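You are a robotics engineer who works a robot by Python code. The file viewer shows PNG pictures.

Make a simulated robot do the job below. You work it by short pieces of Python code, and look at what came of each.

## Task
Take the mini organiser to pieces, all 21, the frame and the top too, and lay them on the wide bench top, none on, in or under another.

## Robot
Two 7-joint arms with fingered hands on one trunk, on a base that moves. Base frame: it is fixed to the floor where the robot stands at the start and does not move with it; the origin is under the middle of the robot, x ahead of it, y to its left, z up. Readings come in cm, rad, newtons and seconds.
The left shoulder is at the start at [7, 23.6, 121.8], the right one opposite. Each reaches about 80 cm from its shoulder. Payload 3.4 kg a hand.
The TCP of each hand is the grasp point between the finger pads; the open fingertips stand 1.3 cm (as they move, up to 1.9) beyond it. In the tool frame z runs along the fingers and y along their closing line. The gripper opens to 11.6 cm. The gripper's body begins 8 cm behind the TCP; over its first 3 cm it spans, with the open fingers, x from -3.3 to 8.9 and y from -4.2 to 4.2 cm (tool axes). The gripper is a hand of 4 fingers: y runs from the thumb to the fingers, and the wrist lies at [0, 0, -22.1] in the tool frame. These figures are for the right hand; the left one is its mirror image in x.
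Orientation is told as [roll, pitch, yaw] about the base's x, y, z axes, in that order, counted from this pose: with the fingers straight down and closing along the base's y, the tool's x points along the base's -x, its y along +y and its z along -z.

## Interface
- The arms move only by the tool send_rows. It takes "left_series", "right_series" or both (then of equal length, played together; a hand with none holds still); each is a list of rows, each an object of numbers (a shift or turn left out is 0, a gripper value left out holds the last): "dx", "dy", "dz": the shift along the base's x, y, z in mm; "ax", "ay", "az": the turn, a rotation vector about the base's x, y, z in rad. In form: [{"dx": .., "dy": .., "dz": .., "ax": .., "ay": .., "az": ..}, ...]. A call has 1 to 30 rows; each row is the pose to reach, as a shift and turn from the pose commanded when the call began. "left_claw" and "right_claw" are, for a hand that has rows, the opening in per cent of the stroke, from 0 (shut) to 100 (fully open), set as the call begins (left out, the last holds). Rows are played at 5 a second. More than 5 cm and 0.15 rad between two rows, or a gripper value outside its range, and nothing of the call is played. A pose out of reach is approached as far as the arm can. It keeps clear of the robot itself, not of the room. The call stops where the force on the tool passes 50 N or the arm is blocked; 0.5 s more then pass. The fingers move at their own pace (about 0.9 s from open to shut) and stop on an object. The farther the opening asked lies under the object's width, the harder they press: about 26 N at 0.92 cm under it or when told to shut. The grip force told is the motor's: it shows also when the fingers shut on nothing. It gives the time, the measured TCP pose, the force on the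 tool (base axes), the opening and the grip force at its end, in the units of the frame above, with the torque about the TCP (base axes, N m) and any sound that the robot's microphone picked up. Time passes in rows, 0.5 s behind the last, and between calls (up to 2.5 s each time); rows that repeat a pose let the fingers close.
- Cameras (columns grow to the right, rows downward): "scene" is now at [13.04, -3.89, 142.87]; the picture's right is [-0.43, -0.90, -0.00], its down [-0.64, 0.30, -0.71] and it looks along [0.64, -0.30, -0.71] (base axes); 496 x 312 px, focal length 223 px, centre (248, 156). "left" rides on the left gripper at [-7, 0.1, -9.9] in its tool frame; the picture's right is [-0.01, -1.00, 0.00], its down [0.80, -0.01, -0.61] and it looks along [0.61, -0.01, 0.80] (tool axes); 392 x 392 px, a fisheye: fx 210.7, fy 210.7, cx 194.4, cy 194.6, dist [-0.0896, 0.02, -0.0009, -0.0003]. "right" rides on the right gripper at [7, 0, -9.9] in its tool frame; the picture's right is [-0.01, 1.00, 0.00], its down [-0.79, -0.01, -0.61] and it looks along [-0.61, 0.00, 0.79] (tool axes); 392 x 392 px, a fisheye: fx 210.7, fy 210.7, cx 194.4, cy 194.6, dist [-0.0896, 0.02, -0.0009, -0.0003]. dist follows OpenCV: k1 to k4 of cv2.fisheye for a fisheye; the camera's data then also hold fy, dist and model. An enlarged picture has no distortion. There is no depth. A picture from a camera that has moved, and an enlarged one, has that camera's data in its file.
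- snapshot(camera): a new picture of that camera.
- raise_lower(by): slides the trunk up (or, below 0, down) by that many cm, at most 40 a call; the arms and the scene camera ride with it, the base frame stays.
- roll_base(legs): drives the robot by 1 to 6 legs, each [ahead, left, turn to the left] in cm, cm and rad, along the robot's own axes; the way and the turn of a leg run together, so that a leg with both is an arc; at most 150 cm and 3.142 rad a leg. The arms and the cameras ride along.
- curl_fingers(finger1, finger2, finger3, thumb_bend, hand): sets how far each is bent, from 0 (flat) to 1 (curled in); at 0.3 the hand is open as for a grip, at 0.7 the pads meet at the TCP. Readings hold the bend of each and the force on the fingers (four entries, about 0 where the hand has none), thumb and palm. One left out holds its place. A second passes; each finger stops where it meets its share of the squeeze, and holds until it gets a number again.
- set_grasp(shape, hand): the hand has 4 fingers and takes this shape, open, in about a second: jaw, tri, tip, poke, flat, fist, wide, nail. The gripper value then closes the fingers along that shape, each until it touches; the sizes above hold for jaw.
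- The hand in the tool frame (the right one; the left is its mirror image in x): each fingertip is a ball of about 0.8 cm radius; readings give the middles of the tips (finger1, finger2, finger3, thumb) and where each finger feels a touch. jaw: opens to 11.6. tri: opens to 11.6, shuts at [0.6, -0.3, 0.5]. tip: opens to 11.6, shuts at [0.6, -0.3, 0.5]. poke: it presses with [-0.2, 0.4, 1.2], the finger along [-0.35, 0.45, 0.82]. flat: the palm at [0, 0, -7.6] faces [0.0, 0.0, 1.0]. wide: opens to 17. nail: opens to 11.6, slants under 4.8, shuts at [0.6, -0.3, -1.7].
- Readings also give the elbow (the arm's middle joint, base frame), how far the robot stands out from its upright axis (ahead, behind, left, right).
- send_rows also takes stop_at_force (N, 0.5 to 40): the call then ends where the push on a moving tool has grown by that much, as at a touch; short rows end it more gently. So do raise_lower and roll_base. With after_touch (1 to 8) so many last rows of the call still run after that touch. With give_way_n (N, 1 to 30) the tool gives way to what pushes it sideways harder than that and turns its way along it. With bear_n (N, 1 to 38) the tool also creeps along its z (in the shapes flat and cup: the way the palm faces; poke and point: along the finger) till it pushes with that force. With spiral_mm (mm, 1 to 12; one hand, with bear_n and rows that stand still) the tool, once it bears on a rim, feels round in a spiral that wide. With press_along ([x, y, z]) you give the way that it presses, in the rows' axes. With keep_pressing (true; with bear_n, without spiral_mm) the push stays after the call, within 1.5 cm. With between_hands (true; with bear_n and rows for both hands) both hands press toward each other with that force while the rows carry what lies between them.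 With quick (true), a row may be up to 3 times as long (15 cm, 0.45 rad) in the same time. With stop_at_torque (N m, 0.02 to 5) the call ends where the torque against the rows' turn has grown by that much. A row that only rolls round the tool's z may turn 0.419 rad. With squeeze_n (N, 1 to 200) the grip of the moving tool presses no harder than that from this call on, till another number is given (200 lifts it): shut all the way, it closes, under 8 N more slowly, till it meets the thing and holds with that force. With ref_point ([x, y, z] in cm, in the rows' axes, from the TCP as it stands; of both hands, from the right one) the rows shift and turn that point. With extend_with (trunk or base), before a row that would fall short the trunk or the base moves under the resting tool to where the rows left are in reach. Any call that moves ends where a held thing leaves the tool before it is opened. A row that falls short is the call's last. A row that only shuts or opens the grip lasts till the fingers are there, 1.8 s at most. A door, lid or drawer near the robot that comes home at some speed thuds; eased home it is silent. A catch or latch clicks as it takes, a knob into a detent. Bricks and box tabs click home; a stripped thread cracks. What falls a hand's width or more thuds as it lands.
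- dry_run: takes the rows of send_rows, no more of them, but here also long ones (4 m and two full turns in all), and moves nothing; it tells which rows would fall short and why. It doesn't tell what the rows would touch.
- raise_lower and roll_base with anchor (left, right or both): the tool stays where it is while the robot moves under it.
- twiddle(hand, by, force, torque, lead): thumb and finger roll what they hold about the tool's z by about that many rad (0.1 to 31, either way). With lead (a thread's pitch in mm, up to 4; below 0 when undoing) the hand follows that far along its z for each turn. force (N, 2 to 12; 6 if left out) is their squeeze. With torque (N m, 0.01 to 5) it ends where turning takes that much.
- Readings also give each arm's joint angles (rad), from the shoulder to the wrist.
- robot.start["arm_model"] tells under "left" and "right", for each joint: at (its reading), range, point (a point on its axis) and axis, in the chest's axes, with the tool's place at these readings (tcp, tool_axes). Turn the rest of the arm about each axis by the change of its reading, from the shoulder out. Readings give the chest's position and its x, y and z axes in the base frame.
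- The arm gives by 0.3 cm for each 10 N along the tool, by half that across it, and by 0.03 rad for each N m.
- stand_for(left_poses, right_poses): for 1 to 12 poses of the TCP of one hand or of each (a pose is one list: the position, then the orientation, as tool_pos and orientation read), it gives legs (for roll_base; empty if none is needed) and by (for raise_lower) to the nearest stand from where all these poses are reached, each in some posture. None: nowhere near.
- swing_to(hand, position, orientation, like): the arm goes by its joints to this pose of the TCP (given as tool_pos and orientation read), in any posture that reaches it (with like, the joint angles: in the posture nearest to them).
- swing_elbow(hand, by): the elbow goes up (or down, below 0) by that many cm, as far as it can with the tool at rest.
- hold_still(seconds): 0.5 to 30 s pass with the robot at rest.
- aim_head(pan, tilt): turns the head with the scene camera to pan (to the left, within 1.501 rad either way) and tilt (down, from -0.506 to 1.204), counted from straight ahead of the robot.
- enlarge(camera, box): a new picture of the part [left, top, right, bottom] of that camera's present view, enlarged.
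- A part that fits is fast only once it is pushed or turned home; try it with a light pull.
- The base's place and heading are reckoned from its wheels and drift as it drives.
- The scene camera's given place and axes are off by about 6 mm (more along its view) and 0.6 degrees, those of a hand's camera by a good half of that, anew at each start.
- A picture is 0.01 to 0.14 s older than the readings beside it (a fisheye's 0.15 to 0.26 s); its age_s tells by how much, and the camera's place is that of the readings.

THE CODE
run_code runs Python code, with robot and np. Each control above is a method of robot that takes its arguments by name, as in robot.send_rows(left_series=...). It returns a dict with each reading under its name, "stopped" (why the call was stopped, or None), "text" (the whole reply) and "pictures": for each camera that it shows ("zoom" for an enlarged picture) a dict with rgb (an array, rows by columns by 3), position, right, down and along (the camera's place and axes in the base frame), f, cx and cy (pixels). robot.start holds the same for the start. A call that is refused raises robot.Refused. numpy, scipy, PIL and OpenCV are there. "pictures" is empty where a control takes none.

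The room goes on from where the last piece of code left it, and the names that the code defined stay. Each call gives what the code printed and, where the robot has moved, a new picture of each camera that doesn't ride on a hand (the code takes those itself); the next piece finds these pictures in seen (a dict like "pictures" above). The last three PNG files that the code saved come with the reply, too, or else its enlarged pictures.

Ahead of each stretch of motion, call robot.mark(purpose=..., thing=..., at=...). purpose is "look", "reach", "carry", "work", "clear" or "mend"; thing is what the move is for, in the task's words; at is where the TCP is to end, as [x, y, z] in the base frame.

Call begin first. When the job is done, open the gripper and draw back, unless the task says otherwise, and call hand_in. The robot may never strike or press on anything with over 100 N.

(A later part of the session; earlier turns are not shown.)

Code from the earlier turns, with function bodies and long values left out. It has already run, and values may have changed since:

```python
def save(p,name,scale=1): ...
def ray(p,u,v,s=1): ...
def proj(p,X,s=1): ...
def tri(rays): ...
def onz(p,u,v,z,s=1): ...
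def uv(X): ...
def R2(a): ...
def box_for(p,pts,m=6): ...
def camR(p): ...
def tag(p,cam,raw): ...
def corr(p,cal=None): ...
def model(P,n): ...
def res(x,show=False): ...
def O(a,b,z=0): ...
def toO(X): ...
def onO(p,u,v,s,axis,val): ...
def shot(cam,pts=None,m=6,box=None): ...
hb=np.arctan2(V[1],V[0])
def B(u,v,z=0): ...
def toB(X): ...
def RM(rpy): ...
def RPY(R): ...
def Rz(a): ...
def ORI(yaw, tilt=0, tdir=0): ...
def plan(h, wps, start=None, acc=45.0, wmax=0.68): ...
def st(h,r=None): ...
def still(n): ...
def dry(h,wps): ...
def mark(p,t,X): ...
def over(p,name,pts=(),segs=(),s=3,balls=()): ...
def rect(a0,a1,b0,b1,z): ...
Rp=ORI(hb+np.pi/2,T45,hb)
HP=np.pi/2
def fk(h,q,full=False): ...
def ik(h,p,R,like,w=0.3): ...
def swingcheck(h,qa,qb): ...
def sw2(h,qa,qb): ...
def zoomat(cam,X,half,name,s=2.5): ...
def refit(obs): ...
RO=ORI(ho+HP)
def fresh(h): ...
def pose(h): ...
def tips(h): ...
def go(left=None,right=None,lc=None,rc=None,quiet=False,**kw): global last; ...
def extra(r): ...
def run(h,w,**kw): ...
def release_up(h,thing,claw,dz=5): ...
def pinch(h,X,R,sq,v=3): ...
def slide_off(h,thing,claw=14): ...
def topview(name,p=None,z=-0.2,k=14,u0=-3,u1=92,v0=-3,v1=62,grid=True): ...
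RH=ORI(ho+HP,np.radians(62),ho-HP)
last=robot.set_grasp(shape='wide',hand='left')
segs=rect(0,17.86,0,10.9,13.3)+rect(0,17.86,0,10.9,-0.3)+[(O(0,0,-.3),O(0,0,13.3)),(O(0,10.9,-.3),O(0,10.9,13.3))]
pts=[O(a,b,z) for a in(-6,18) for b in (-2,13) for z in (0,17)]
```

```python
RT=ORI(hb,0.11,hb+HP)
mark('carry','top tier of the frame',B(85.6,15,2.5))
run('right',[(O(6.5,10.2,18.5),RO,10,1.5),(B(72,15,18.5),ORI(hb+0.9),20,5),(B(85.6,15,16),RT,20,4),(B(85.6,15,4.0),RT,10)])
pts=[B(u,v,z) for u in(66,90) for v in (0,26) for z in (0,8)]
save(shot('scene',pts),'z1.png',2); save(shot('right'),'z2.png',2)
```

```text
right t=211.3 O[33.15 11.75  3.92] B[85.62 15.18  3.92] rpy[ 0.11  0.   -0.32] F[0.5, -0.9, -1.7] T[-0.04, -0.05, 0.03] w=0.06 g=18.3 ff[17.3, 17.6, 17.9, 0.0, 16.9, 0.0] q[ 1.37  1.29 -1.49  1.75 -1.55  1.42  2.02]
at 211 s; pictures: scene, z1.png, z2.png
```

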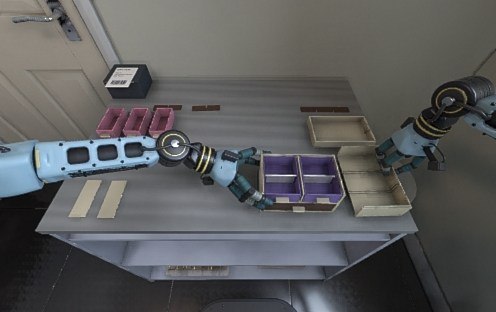

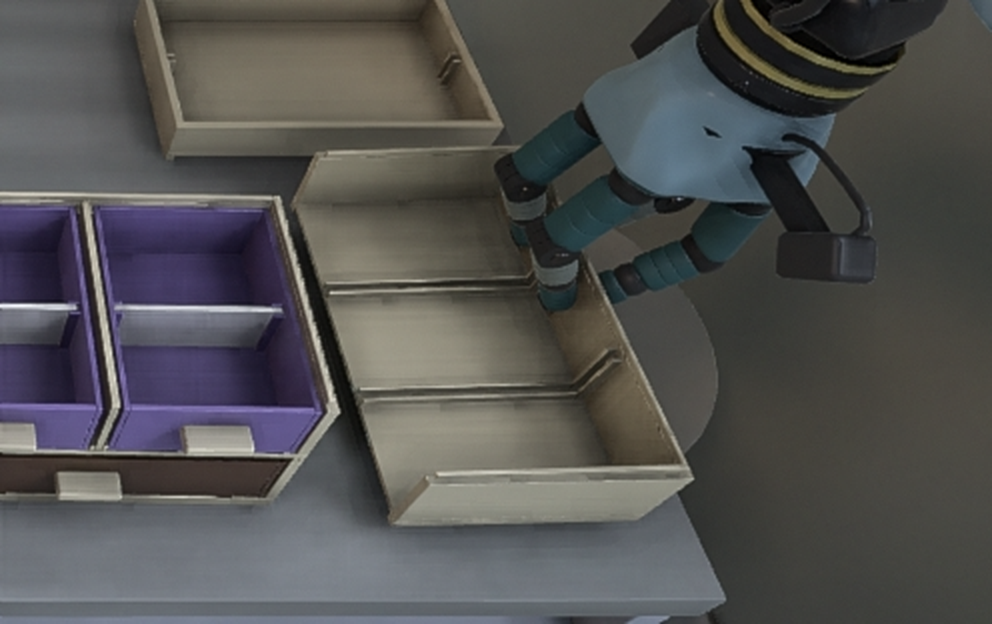

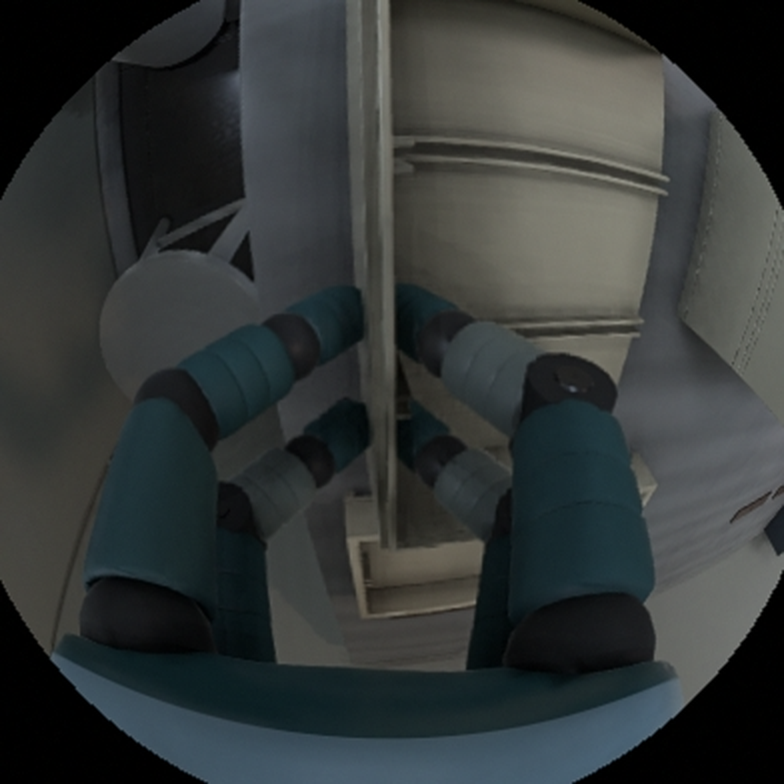

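```python
go(right=[(B(85.6,15,1.6),RT,1.5)],stop_at_force=3.0)
print(last['right_fingertips'])
save(shot('scene',pts),'z1.png',2)
p,R=pose('right'); assert toB(p)[2]<2.9
mark('clear','top tier of the frame',B(83,13,16))
go(right=still(1)+plan('right',[(p-R[:,2]*6,None,10,2),(B(83,13,16),RO,20)]),rc=14)
mark('clear','frame (lower tiers)',O(-6,5.5,9))
go(left=still(1)+plan('left',[(O(-3,5.5,7.3),RH,8,1),(O(-7,5.5,10),RH,12)]),lc=78)
pts=[O(a,b,z) for a in(0,18) for b in (-1,11) for z in (0,10)]
S7=shot('scene',pts); over(S7,'z2.png',segs=rect(0,17.86,0,10.9,9.1)+rect(0,17.86,0,10.9,0)[:1],s=3)
R7=shot('right',pts); over(R7,'z3.png',segs=rect(0,17.86,0,10.9,9.1),s=2.5)
```

```text
>> ['stopped in row 8 (right hand): the force on the tool changed by as much as was asked; the commanded pose now l']
 right t=213.3 O[32.98 11.48  2.42] B[85.44 14.92  2.42] rpy[ 0.1   0.01 -0.32] F[-0.3, 0.3, -0.4] T[0.01, 0.03, -0.05] w=0.06 g=18.5 ff[18.7, 16.9, 17.4, 0.0, 17.8, 0.1] q[ 1.34  1.28 -1.5   1.74 -1.56  1.39  2.02]
[[1.87, 0.79, 0.46], [-1.93, 0.77, 0.42], [-1.87, -0.68, 0.4], [1.88, -0.81, 0.4]]
 right t=218.4 O[30.87  9.48 15.92] B[83.26 13.01 15.92] rpy[ 0.01 -0.01  1.22] F[1.0, -0.1, 0.1] T[-0.03, 0.0, -0.03] w=2.45 g=0.1 ff[0.1, 0.0, 0.1, 0.0, 0.0, 0.0] q[ 1.5   1.27 -1.29  1.9  -1.51  1.78  0.67]
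 left t=221.2 O[-6.92  5.53 10.07] B[45.34 10.57 10.07] rpy[0.   1.08 1.22] F[-0.3, -0.2, 0.7] T[0.01, -0.02, -0.01] w=13.52 g=0.1 ff[0.1, 0.0, 0.0, 0.0, 0.0, 0.0] q[ 1.35  1.06 -1.68  1.99 -0.73  0.67  0.27]
at 221 s; pictures: scene, z1.png, z2.png, z3.png
```

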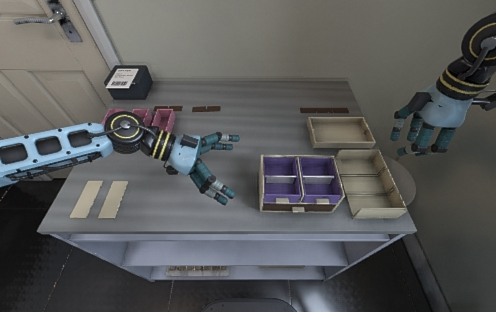

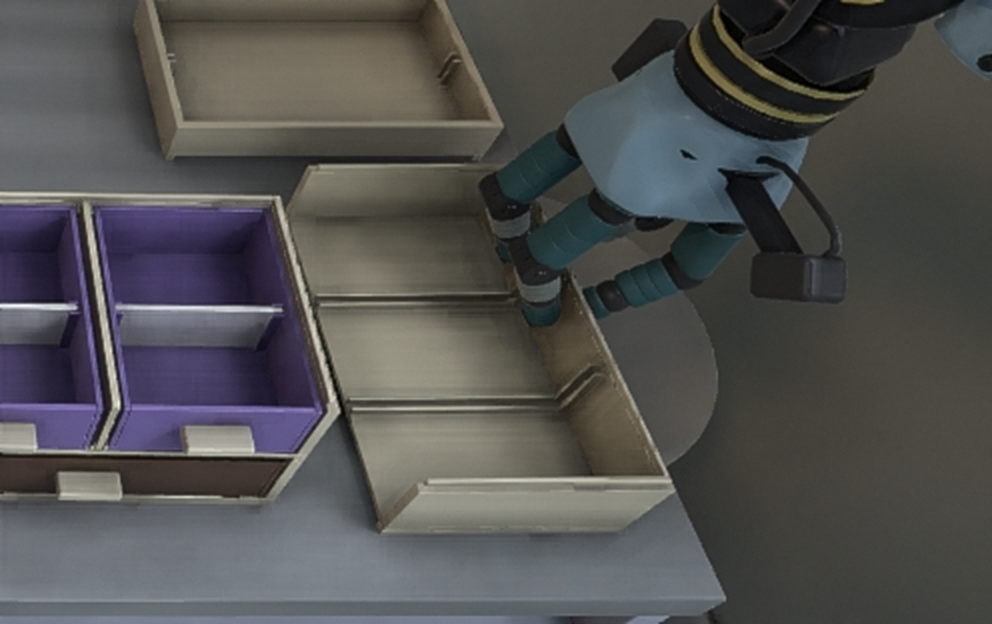

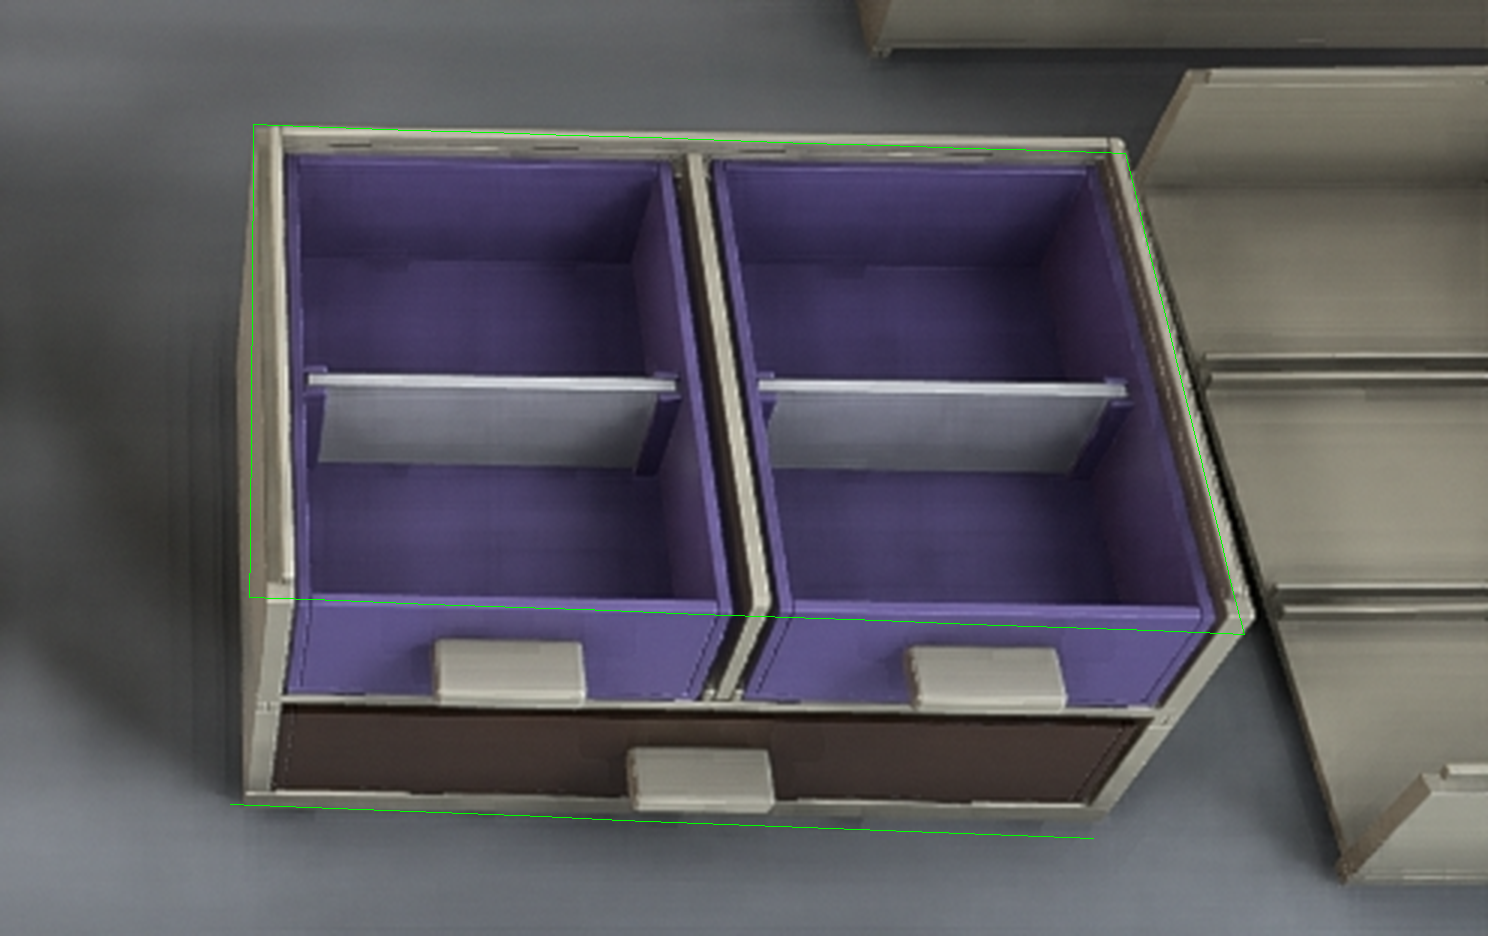

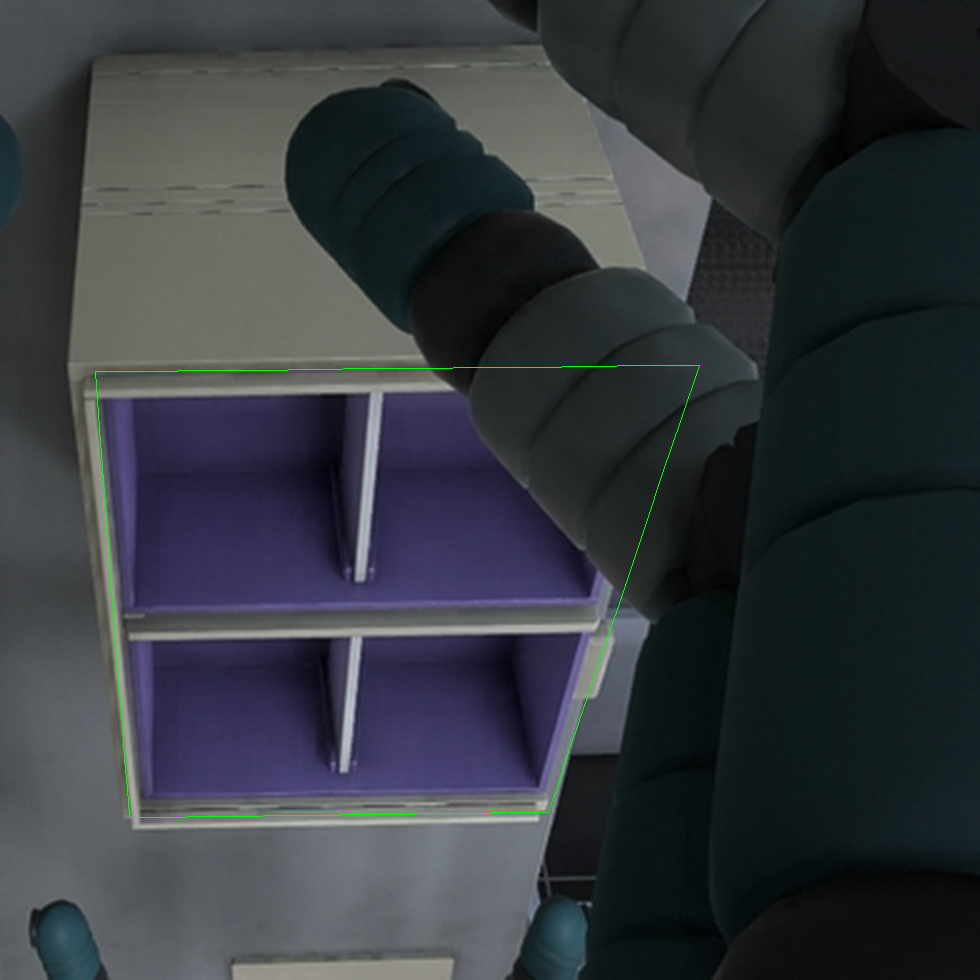

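```python
ho=refit([(S7,3,[((0,0,0),(246,804)),((17.86,0,0),(1101,821)),((0,0,9.1),(267,600)),((17.86,0,9.1),(1252,618)),((0,10.9,9.1),(256,127))]),(R7,2.5,[((17.86,10.9,9.1),(69,367)),((17.86,10.9,0),(94,58))])])
RO=ORI(ho+HP); RC=ORI(ho)
for n,a,b in [('divR left',(760,385),(360,578)),('divL left',(309,379),(344,768)),('drawerR FL',(778,613),(597,602)),('upright front',(760,610),(596,625))]:
    X,e=tri([ray(corr(S7),*a,3),ray(corr(R7),*b,2.5)]); print(n,toO(X),e)
for n,(u,v) in dict(dLr=(677,385),dRr=(1126,391)).items(): print(n,onO(S7,u,v,3,2,8.6))
for n,(u,v) in dict(hL=(437,640),hLr=(582,643),hR=(911,646),hRr=(1058,650),topL=(500,603),botL=(400,693),topR=(1000,613),botR=(850,703)).items(): print(n,onO(S7,u,v,3,1,0))
print('div bottom',onO(S7,480,465,3,1,5.1))
topview('z1.png')
```

```text
shift [ 0.31 -0.02  0.  ] 0.0235 res [0.04 0.06 0.04 0.09 0.04 0.08 0.04]
divR left [9.76 5.25 8.39] [0.05, 0.05]
divL left [0.96 5.25 8.39] [0.08, 0.08]
drawerR FL [9.3  0.08 8.82] [0.06, 0.06]
upright front [8.89 0.05 9.09] [0.12, 0.12]
dLr [8.1  5.03 8.6 ]
dRr [16.79  5.05  8.6 ]
hL [3.25 0.   7.57]
hLr [5.94 0.   7.55]
hR [12.01  0.    7.64]
hRr [14.74  0.    7.58]
topL [4.24 0.   9.06]
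botL [ 2.76 -0.    5.35]
topR [13.29 -0.    8.98]
botR [11.42  0.    5.24]
div bottom [4.65 5.1  5.36]
at 221 s; pictures: z1.png
```

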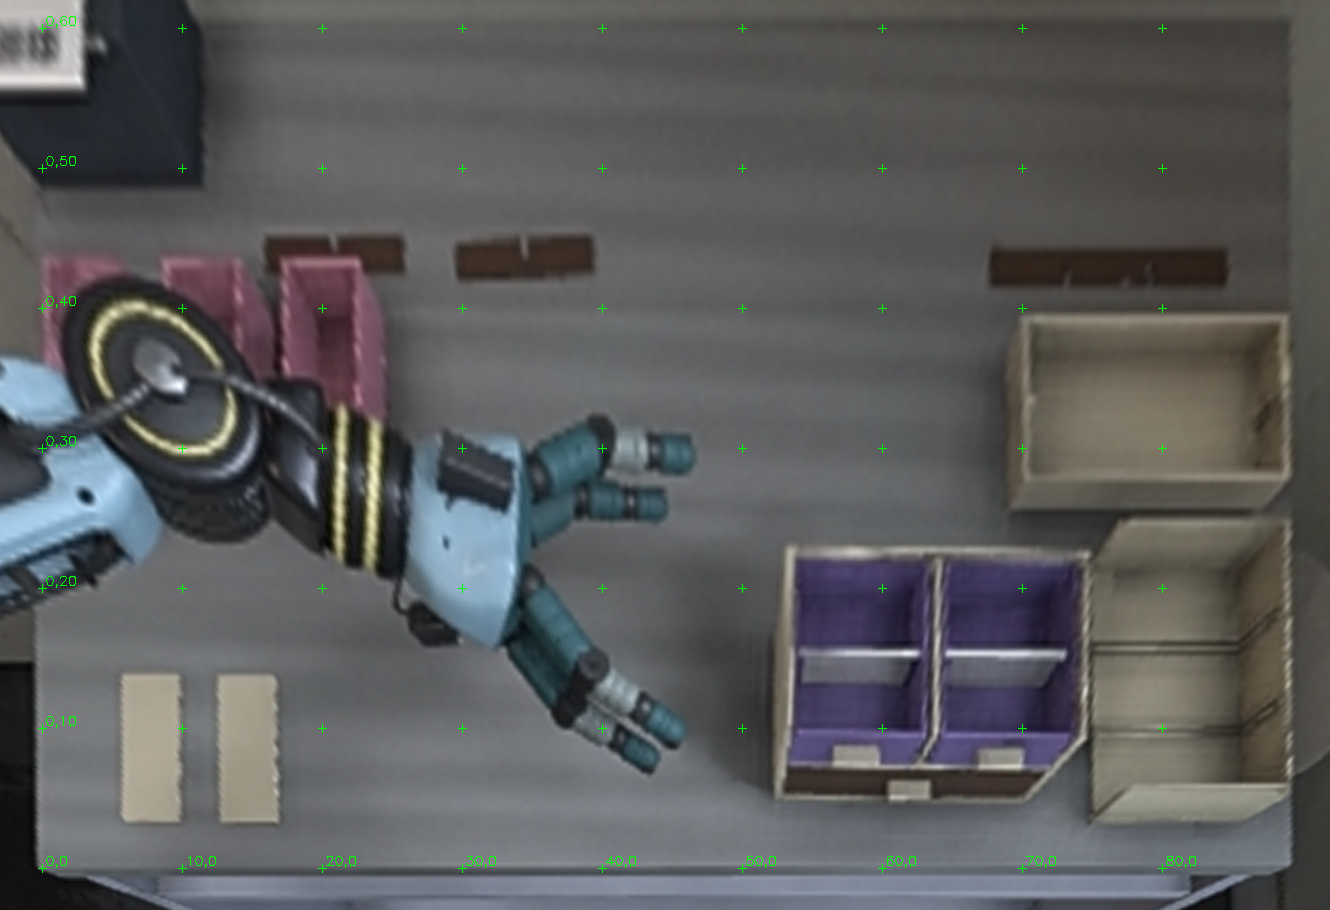

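```python
mark('reach','clear divider of the left purple drawer',O(4.55,5.25,7.55))
run('left',[(O(-4,5.3,15),ORI(ho+HP,0.45,ho-HP),20,3),(O(4.5,5.25,14.5),RO,20,2.5),(O(4.5,5.25,10.8),RO,8)],lc=10)
segs=rect(0.6,8.5,0,10.3,8.5)+rect(9.3,17.3,0,10.3,8.5)+[(O(.95,5.25,8.1),O(8.2,5.25,8.1)),(O(9.7,5.25,8.1),O(16.9,5.25,8.1))]
pts=[O(a,b,z) for a in(-1,10) for b in (0,11) for z in (7,12)]
over(shot('left',pts),'z1.png',segs=segs,balls=tips('left'),s=2.5)
over(shot('scene',pts),'z2.png',segs=segs,balls=tips('left'),s=2)
```

```text
left t=224.7 O[ 4.62  5.39 10.84] B[57.04 10.05 10.84] rpy[0.   0.   1.24] F[0.0, 0.5, -0.3] T[0.03, 0.02, 0.0] w=1.68 g=0.2 ff[0.0, 0.0, 0.0, 0.0, 0.1, 0.0] q[ 1.97  0.   -1.93  1.54 -1.14  1.25  1.38]
at 225 s; pictures: scene, z1.png, z2.png
```

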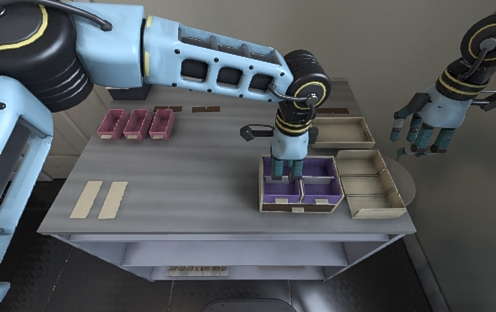

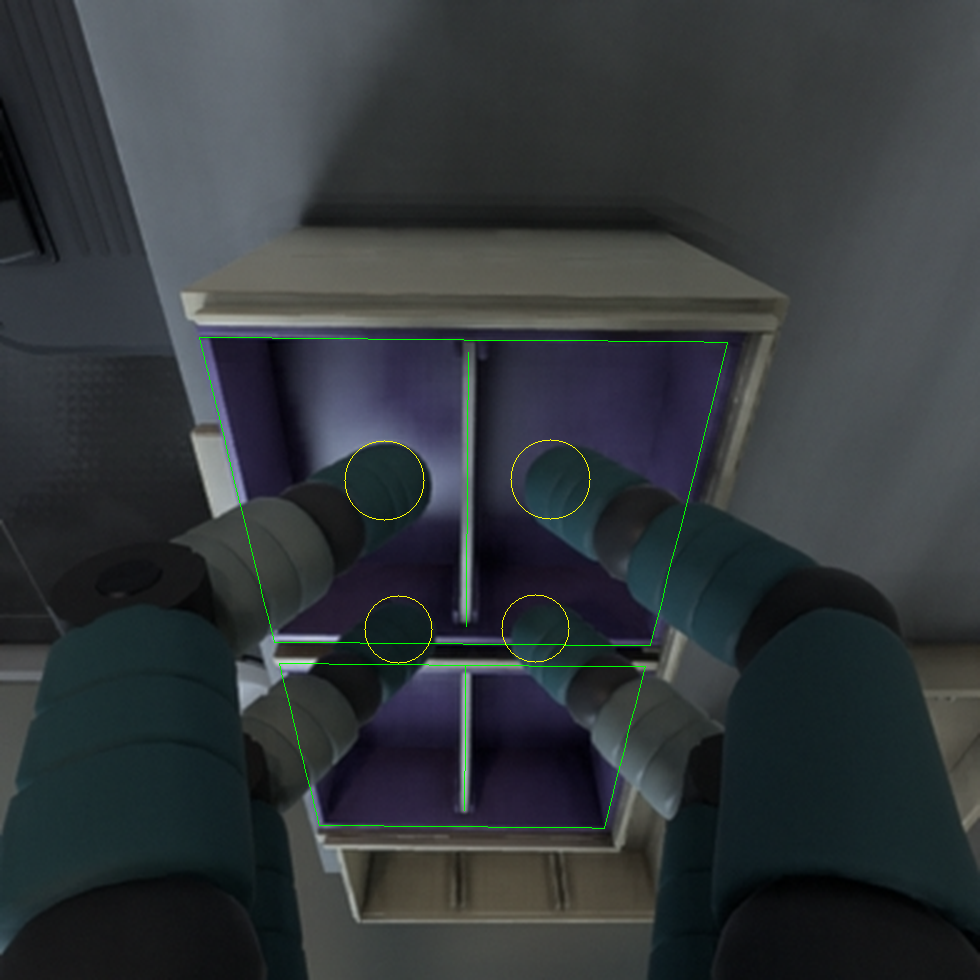

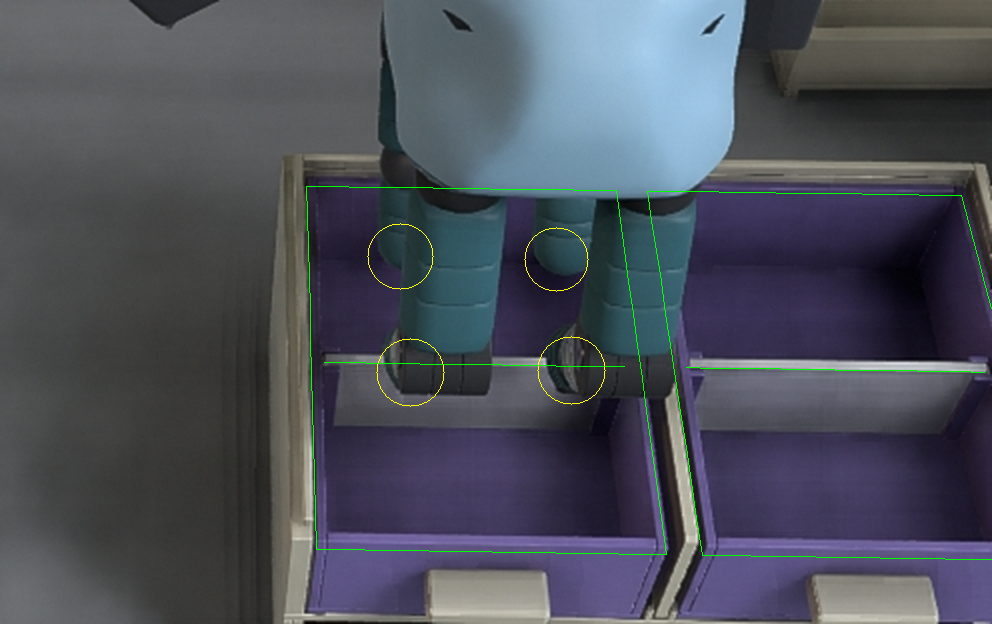

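```python
def lift_check(h,X,R,f=4.5):
    go(**{h:[(X,R,2.5)]},stop_at_force=f)
    ff=last[h+'_finger forces']
    assert not last['stopped'] and min(ff[0],ff[1],ff[2],ff[4])>5 and abs(last[h+'_fingertips'][0][1]-last[h+'_fingertips'][3][1])>1.2,ff
pinch('left',O(4.4,5.1,7.5),RO,12)
mark('carry','clear divider of the left purple drawer',B(8,22,2))
lift_check('left',O(4.4,5.1,11.3),RO)
pts=[O(a,b,z) for a in(-2,18) for b in (-1,11) for z in (3,14)]
save(shot('scene',pts),'z1.png',2)
```

```text
left t=226.6 O[4.4  5.22 7.49] B[56.82  9.89  7.49] rpy[0.   0.   1.24] F[0.3, -0.2, 0.1] T[-0.02, 0.01, -0.02] w=1.68 g=0.1 ff[0.1, 0.1, 0.0, 0.0, 0.1, 0.0] q[ 1.92 -0.01 -1.98  1.55 -1.19  1.19  1.4 ]
  >> ['left_mean force: [-0.17, -0.06, 0.11]', 'right_mean force: [0.28, -0.28, 0.13]']
 left t=227.9 O[4.38 5.21 7.47] B[56.8   9.88  7.47] rpy[0.   0.   1.24] F[0.2, -0.4, 0.3] T[-0.02, 0.01, 0.03] w=0.17 g=11.7 ff[10.2, 10.3, 10.1, 0.1, 10.2, 0.0] q[ 1.92 -0.01 -1.98  1.55 -1.19  1.19  1.4 ]
[[-1.93, 0.71, 0.4], [1.86, 0.66, 0.47], [1.93, -0.68, 0.38], [-1.99, -0.76, 0.34]] [[-1.93, 0.02, 0.4], [1.86, 0.07, 0.42], [1.95, -0.14, 0.33], [-1.88, -0.12, 0.33]]
 left t=230.1 O[ 4.48  5.15 11.28] B[56.9   9.81 11.28] rpy[0.   0.   1.24] F[0.2, 0.7, 0.0] T[-0.01, -0.02, -0.04] w=0.18 g=12.1 ff[10.1, 10.3, 10.2, 0.0, 10.0, 0.1] q[ 1.98  0.01 -1.92  1.55 -1.14  1.26  1.38]
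at 230 s; pictures: scene, z1.png
```

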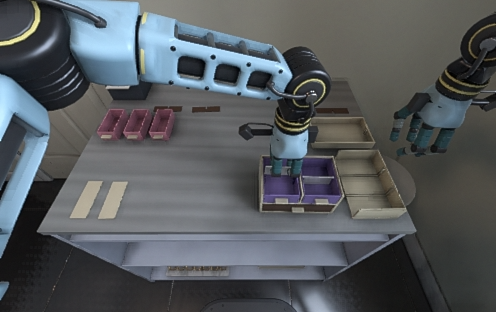

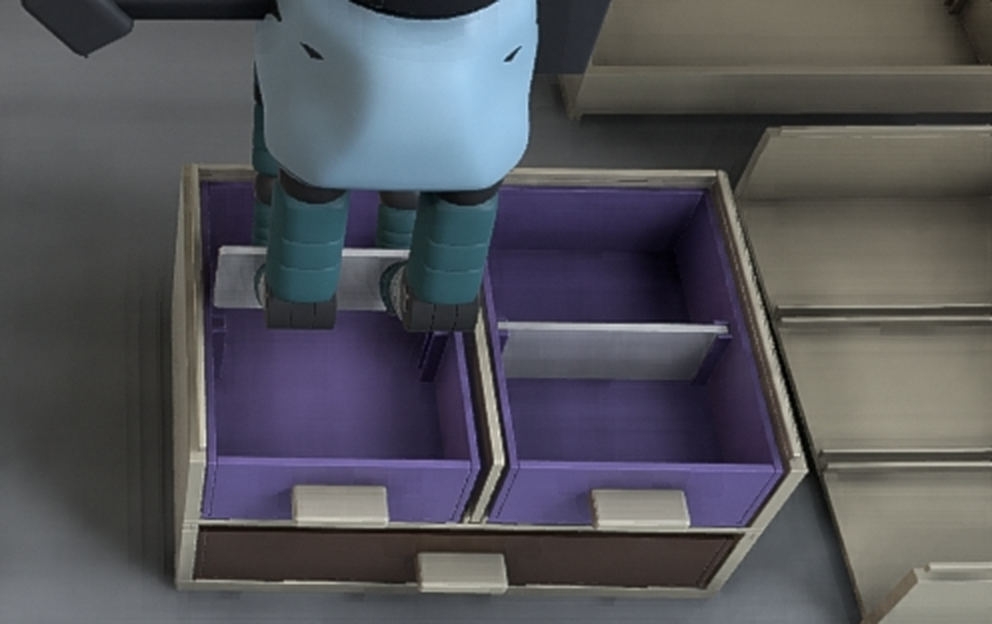

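```python
run('left',[(O(4.4,5.1,15),RO,12,1.5),(O(-8,8,14),RO,23,6),(B(9.5,20.5,7),Rp,23,3),(B(8.5,21,1.95),Rp,7)])
slide_off('left','clear divider of the left purple drawer',claw=10)
mark('reach','clear divider of the right purple drawer',O(13.15,5.1,7.5))
run('left',[(O(-8,6,14.5),RO,23,8),(O(13.15,5.1,14.5),RO,23,2.5),(O(13.15,5.1,10.8),RO,8)])
pts=[O(a,b,z) for a in(8,19) for b in (0,11) for z in (7,12)]
over(shot('left',pts),'z1.png',segs=segs,balls=tips('left'),s=2)
topview('z2.png')
```

```text
left t=235.2 O[-44.23  15.55   1.99] B[ 8.38 21.02  1.99] rpy[-0.78 -0.    1.26] F[0.5, 1.0, -0.6] T[0.0, 0.0, -0.02] w=0.18 g=11.7 ff[9.5, 10.4, 10.5, 0.1, 9.5, 0.1] q[ 1.84  1.55 -2.29  1.98 -2.44  0.53  0.95]
 left t=241.8 O[13.23  5.15 10.71] B[65.65  9.67 10.71] rpy[-0.   -0.    1.24] F[-0.5, 0.1, -0.1] T[-0.02, -0.02, -0.05] w=1.76 g=0.0 ff[0.0, 0.0, 0.0, 0.0, 0.1, 0.1] q[ 1.74 -0.28 -1.72  1.16 -1.35  1.46  1.4 ]
at 242 s; pictures: scene, z1.png, z2.png
```

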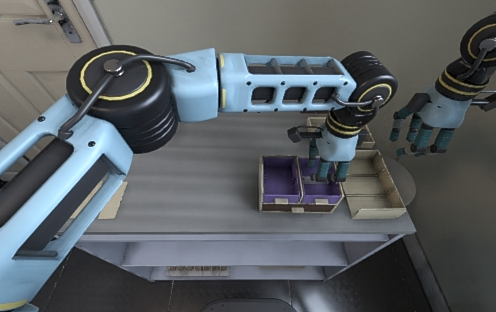

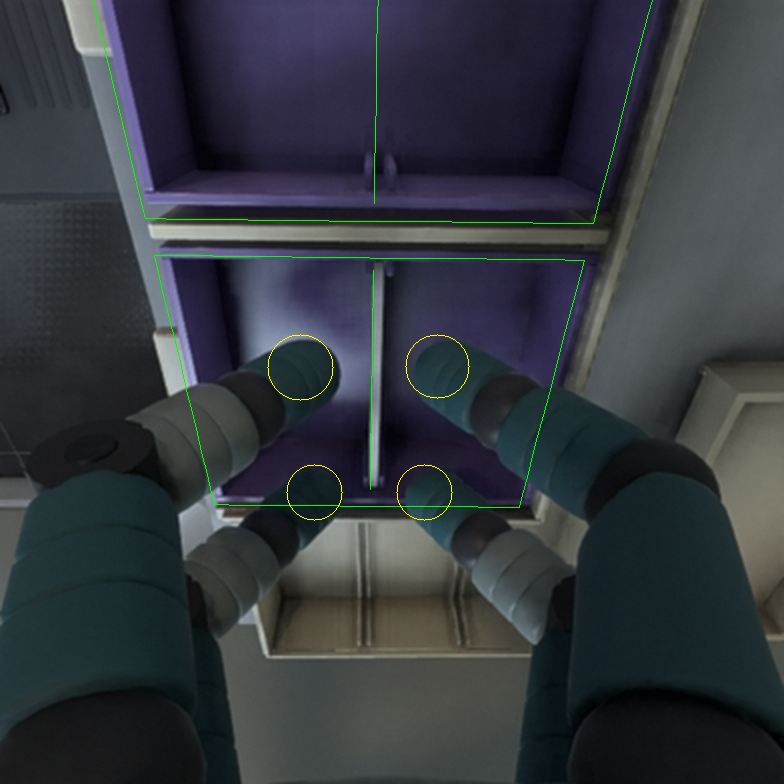

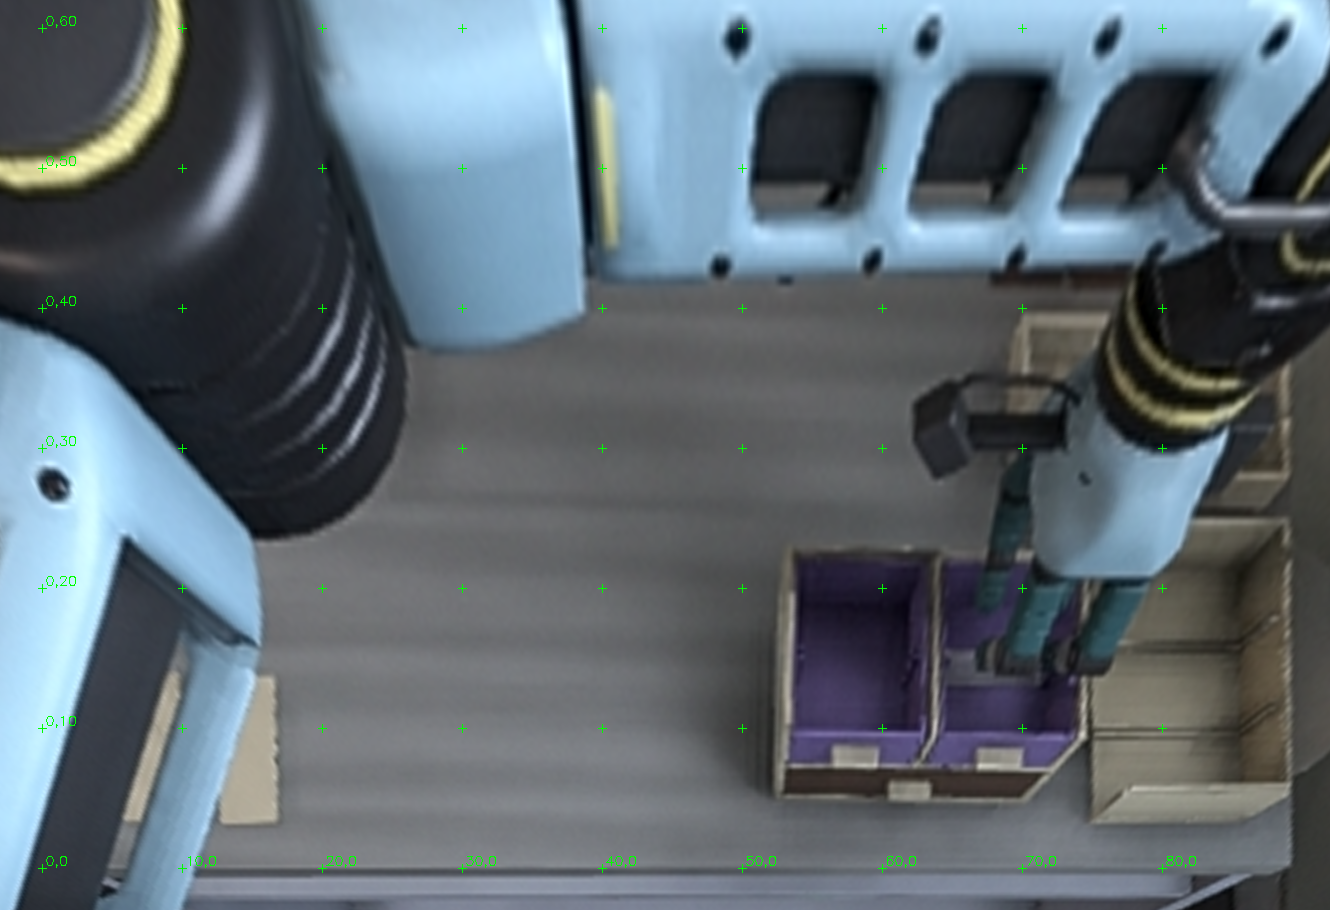

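```python
pinch('left',O(13.15,5.15,7.5),RO,12)
mark('carry','clear divider of the right purple drawer',B(19,21,2))
lift_check('left',O(13.15,5.15,11.3),RO)
run('left',[(O(13.15,5.15,15),RO,12,1.5),(O(-8,8,14),RO,23,6),(B(20,20.5,7),Rp,23,3),(B(19,21,1.95),Rp,7)])
save(shot('left'),'z1.png',2)
```

```text
left t=243.6 O[13.31  5.25  7.39] B[65.74  9.77  7.39] rpy[-0.   -0.    1.24] F[-0.4, 0.5, -0.3] T[0.0, 0.02, -0.01] w=1.76 g=0.0 ff[0.0, 0.0, 0.0, 0.1, 0.1, 0.1] q[ 1.68 -0.28 -1.77  1.16 -1.38  1.41  1.4 ]
  >> ['left_mean force: [0.07, 0.06, 0.22]', 'right_mean force: [-0.04, -0.03, -0.07]']
 left t=245.1 O[13.3   5.25  7.39] B[65.73  9.77  7.39] rpy[-0.   -0.    1.24] F[0.0, 0.3, 0.5] T[0.0, -0.05, -0.01] w=0.0 g=11.9 ff[9.8, 9.6, 8.8, 0.0, 10.7, 0.1] q[ 1.68 -0.28 -1.77  1.16 -1.38  1.41  1.4 ]
[[-1.9, 0.9, 0.37], [1.81, 0.9, 0.47], [1.92, -0.49, 0.49], [-1.86, -0.55, 0.4]] [[-1.95, 0.28, 0.51], [1.76, 0.22, 0.4], [1.93, -0.07, 0.42], [-1.79, 0.08, 0.44]]
 left t=247.3 O[13.2   5.22 11.27] B[65.62  9.74 11.27] rpy[-0.   -0.    1.24] F[-0.5, 0.3, 0.1] T[-0.01, -0.01, 0.02] w=0.0 g=12.2 ff[11.7, 10.7, 10.5, 0.0, 12.0, 0.0] q[ 1.75 -0.27 -1.71  1.16 -1.34  1.47  1.4 ]
 left t=252.4 O[-33.55  15.71   2.08] B[19.05 21.    2.08] rpy[-0.78 -0.    1.26] F[0.4, 0.4, -0.5] T[-0.01, -0.01, -0.03] w=0.0 g=12.1 ff[12.0, 10.1, 9.8, 0.0, 12.5, 0.1] q[ 1.57  1.33 -2.06  2.14 -2.72  0.8   1.38]
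at 252 s; pictures: scene, z1.png
```

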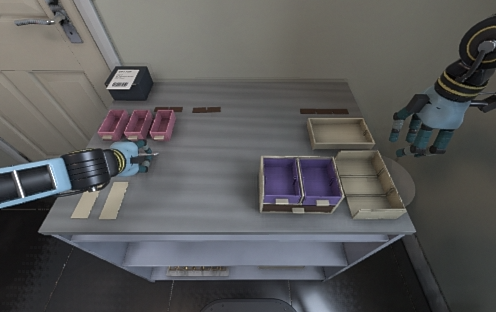

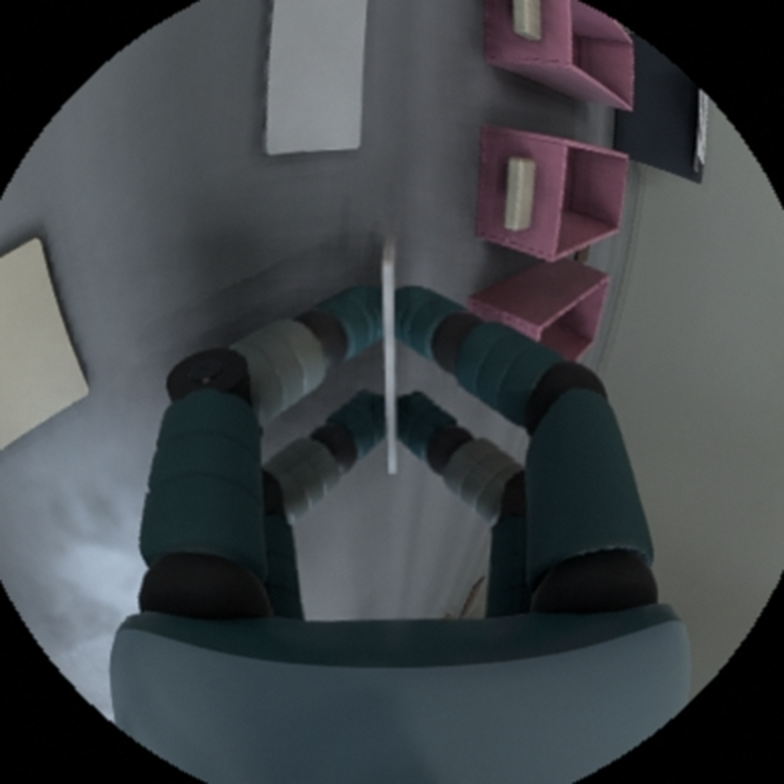

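```python
slide_off('left','clear divider of the right purple drawer',claw=10)
mark('reach','left purple drawer',O(5.05,-0.55,7.25))
run('left',[(O(-8,2,14.5),RO,23,8),(O(5.05,-0.55,14.5),RO,23,2.5),(O(5.05,-0.55,10.9),RO,8)],lc=20)
segs=rect(0.6,8.5,0,10.3,8.5)+rect(9.3,17.3,0,10.3,8.5)+rect(3.22,5.92,-1.35,0,7.3)+rect(12,14.7,-1.35,0,7.3)
pts=[O(a,b,z) for a in(0,10) for b in (-3,3) for z in (6,11)]
over(shot('left',pts),'z1.png',segs=segs,balls=tips('left'),s=2.5)
over(shot('scene',pts),'z2.png',segs=segs,balls=tips('left'),s=2)
```

```text
left t=258.4 O[ 4.95 -0.5  10.88] B[57.28  4.16 10.88] rpy[-0.   -0.    1.24] F[0.0, 0.0, -0.2] T[0.0, 0.01, -0.02] w=3.5 g=0.0 ff[0.1, 0.0, 0.0, 0.1, 0.1, 0.0] q[ 1.79  0.06 -1.72  1.74 -1.38  1.4   1.64]
at 258 s; pictures: scene, z1.png, z2.png
```

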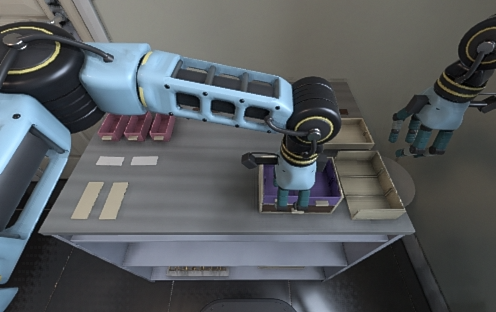

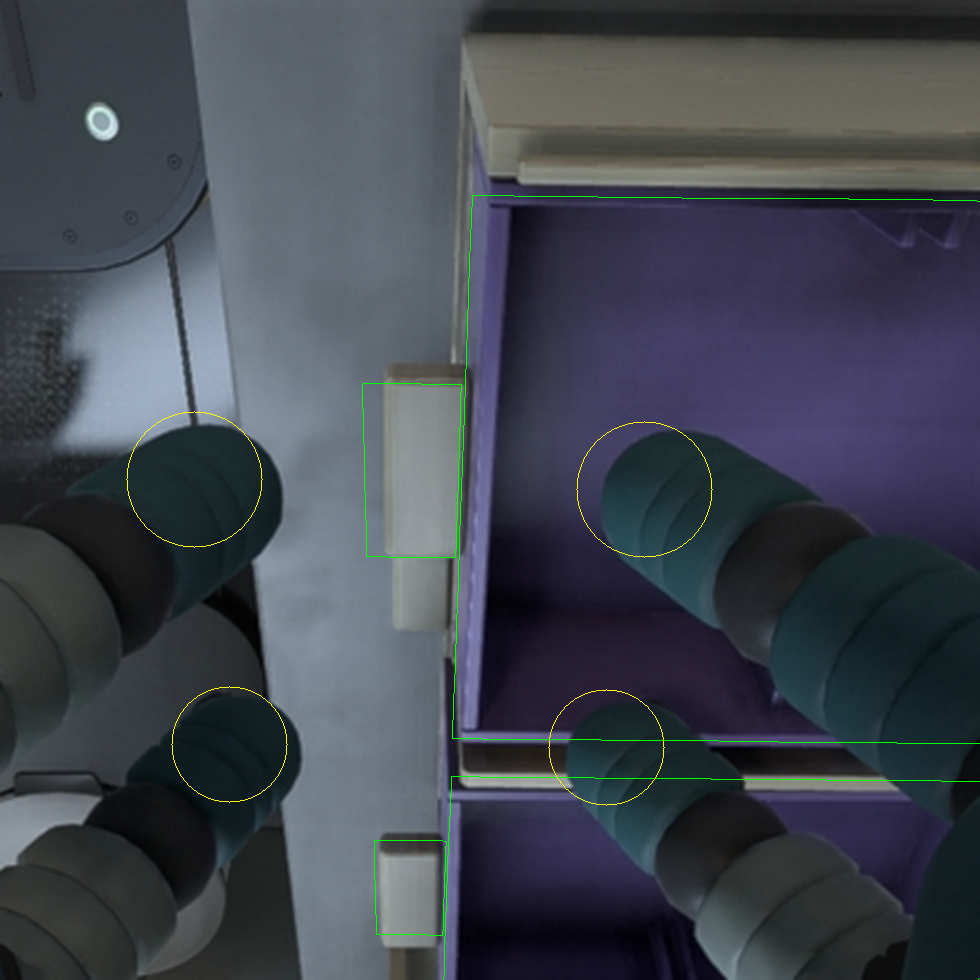

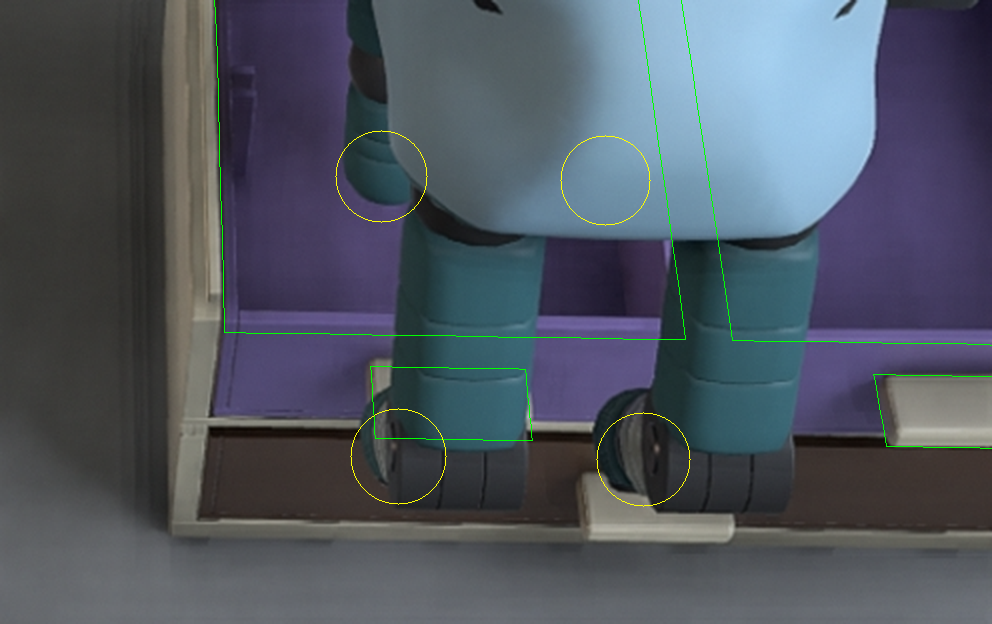

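```python
pinch('left',O(5.1,-0.55,7.25),RO,14)
mark('carry','left purple drawer',B(32,28,1.9))
go(left=[(O(5.1,-0.7,9.6),RO,2.5)],stop_at_force=5)
print(last['left_fingertips'],last.get('left_touch'))
pts=[O(a,b,z) for a in(-2,18) for b in (-3,11) for z in (3,12)]
save(shot('scene',pts),'z1.png',2); save(shot('left'),'z2.png',2); save(shot('right',pts),'z3.png',2)
```

```text
left t=260.3 O[ 5.17 -0.49  7.3 ] B[57.5   4.17  7.3 ] rpy[-0.   -0.    1.24] F[-0.9, 0.6, -0.1] T[0.03, -0.01, 0.0] w=3.5 g=0.1 ff[0.0, 0.1, 0.0, 0.0, 0.0, 0.0] q[ 1.73  0.04 -1.78  1.73 -1.45  1.35  1.65]
  >> ['left_mean force: [0.12, -0.06, 0.31]', 'right_mean force: [0.12, 0.01, -0.01]']
 left t=262.2 O[ 5.13 -0.5   7.26] B[57.46  4.16  7.26] rpy[-0.   -0.    1.25] F[0.4, 1.0, -0.5] T[0.05, 0.05, 0.08] w=1.02 g=14.2 ff[13.3, 8.6, 10.9, 0.0, 11.4, 0.1] q[ 1.73  0.04 -1.78  1.73 -1.45  1.35  1.65]
[[-1.89, 1.28, 0.47], [1.88, 0.28, 0.21], [1.89, -1.12, 0.41], [-1.85, -1.23, 0.3]] [[-1.84, 0.82, 0.5], [1.81, -0.33, 0.19], [1.86, -0.64, 0.41], [-1.99, -0.62, 0.3]]
 left t=263.8 O[ 5.14 -0.62  9.5 ] B[57.47  4.03  9.5 ] rpy[ 0.   -0.    1.25] F[-0.7, -0.4, -0.2] T[0.0, 0.04, 0.07] w=1.02 g=14.1 ff[14.4, 9.2, 11.7, 0.1, 12.0, 0.0] q[ 1.77  0.05 -1.74  1.74 -1.41  1.38  1.65]
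[[-1.88, 1.36, 0.39], [1.88, 0.28, 0.21], [1.89, -1.12, 0.41], [-1.85, -1.23, 0.3]] [[-1.83, 0.72, 0.46], [1.92, -0.27, 0.27], [1.79, -0.63, 0.3], [-1.9, -0.7, 0.29]]
at 264 s; pictures: scene, z1.png, z2.png, z3.png
```

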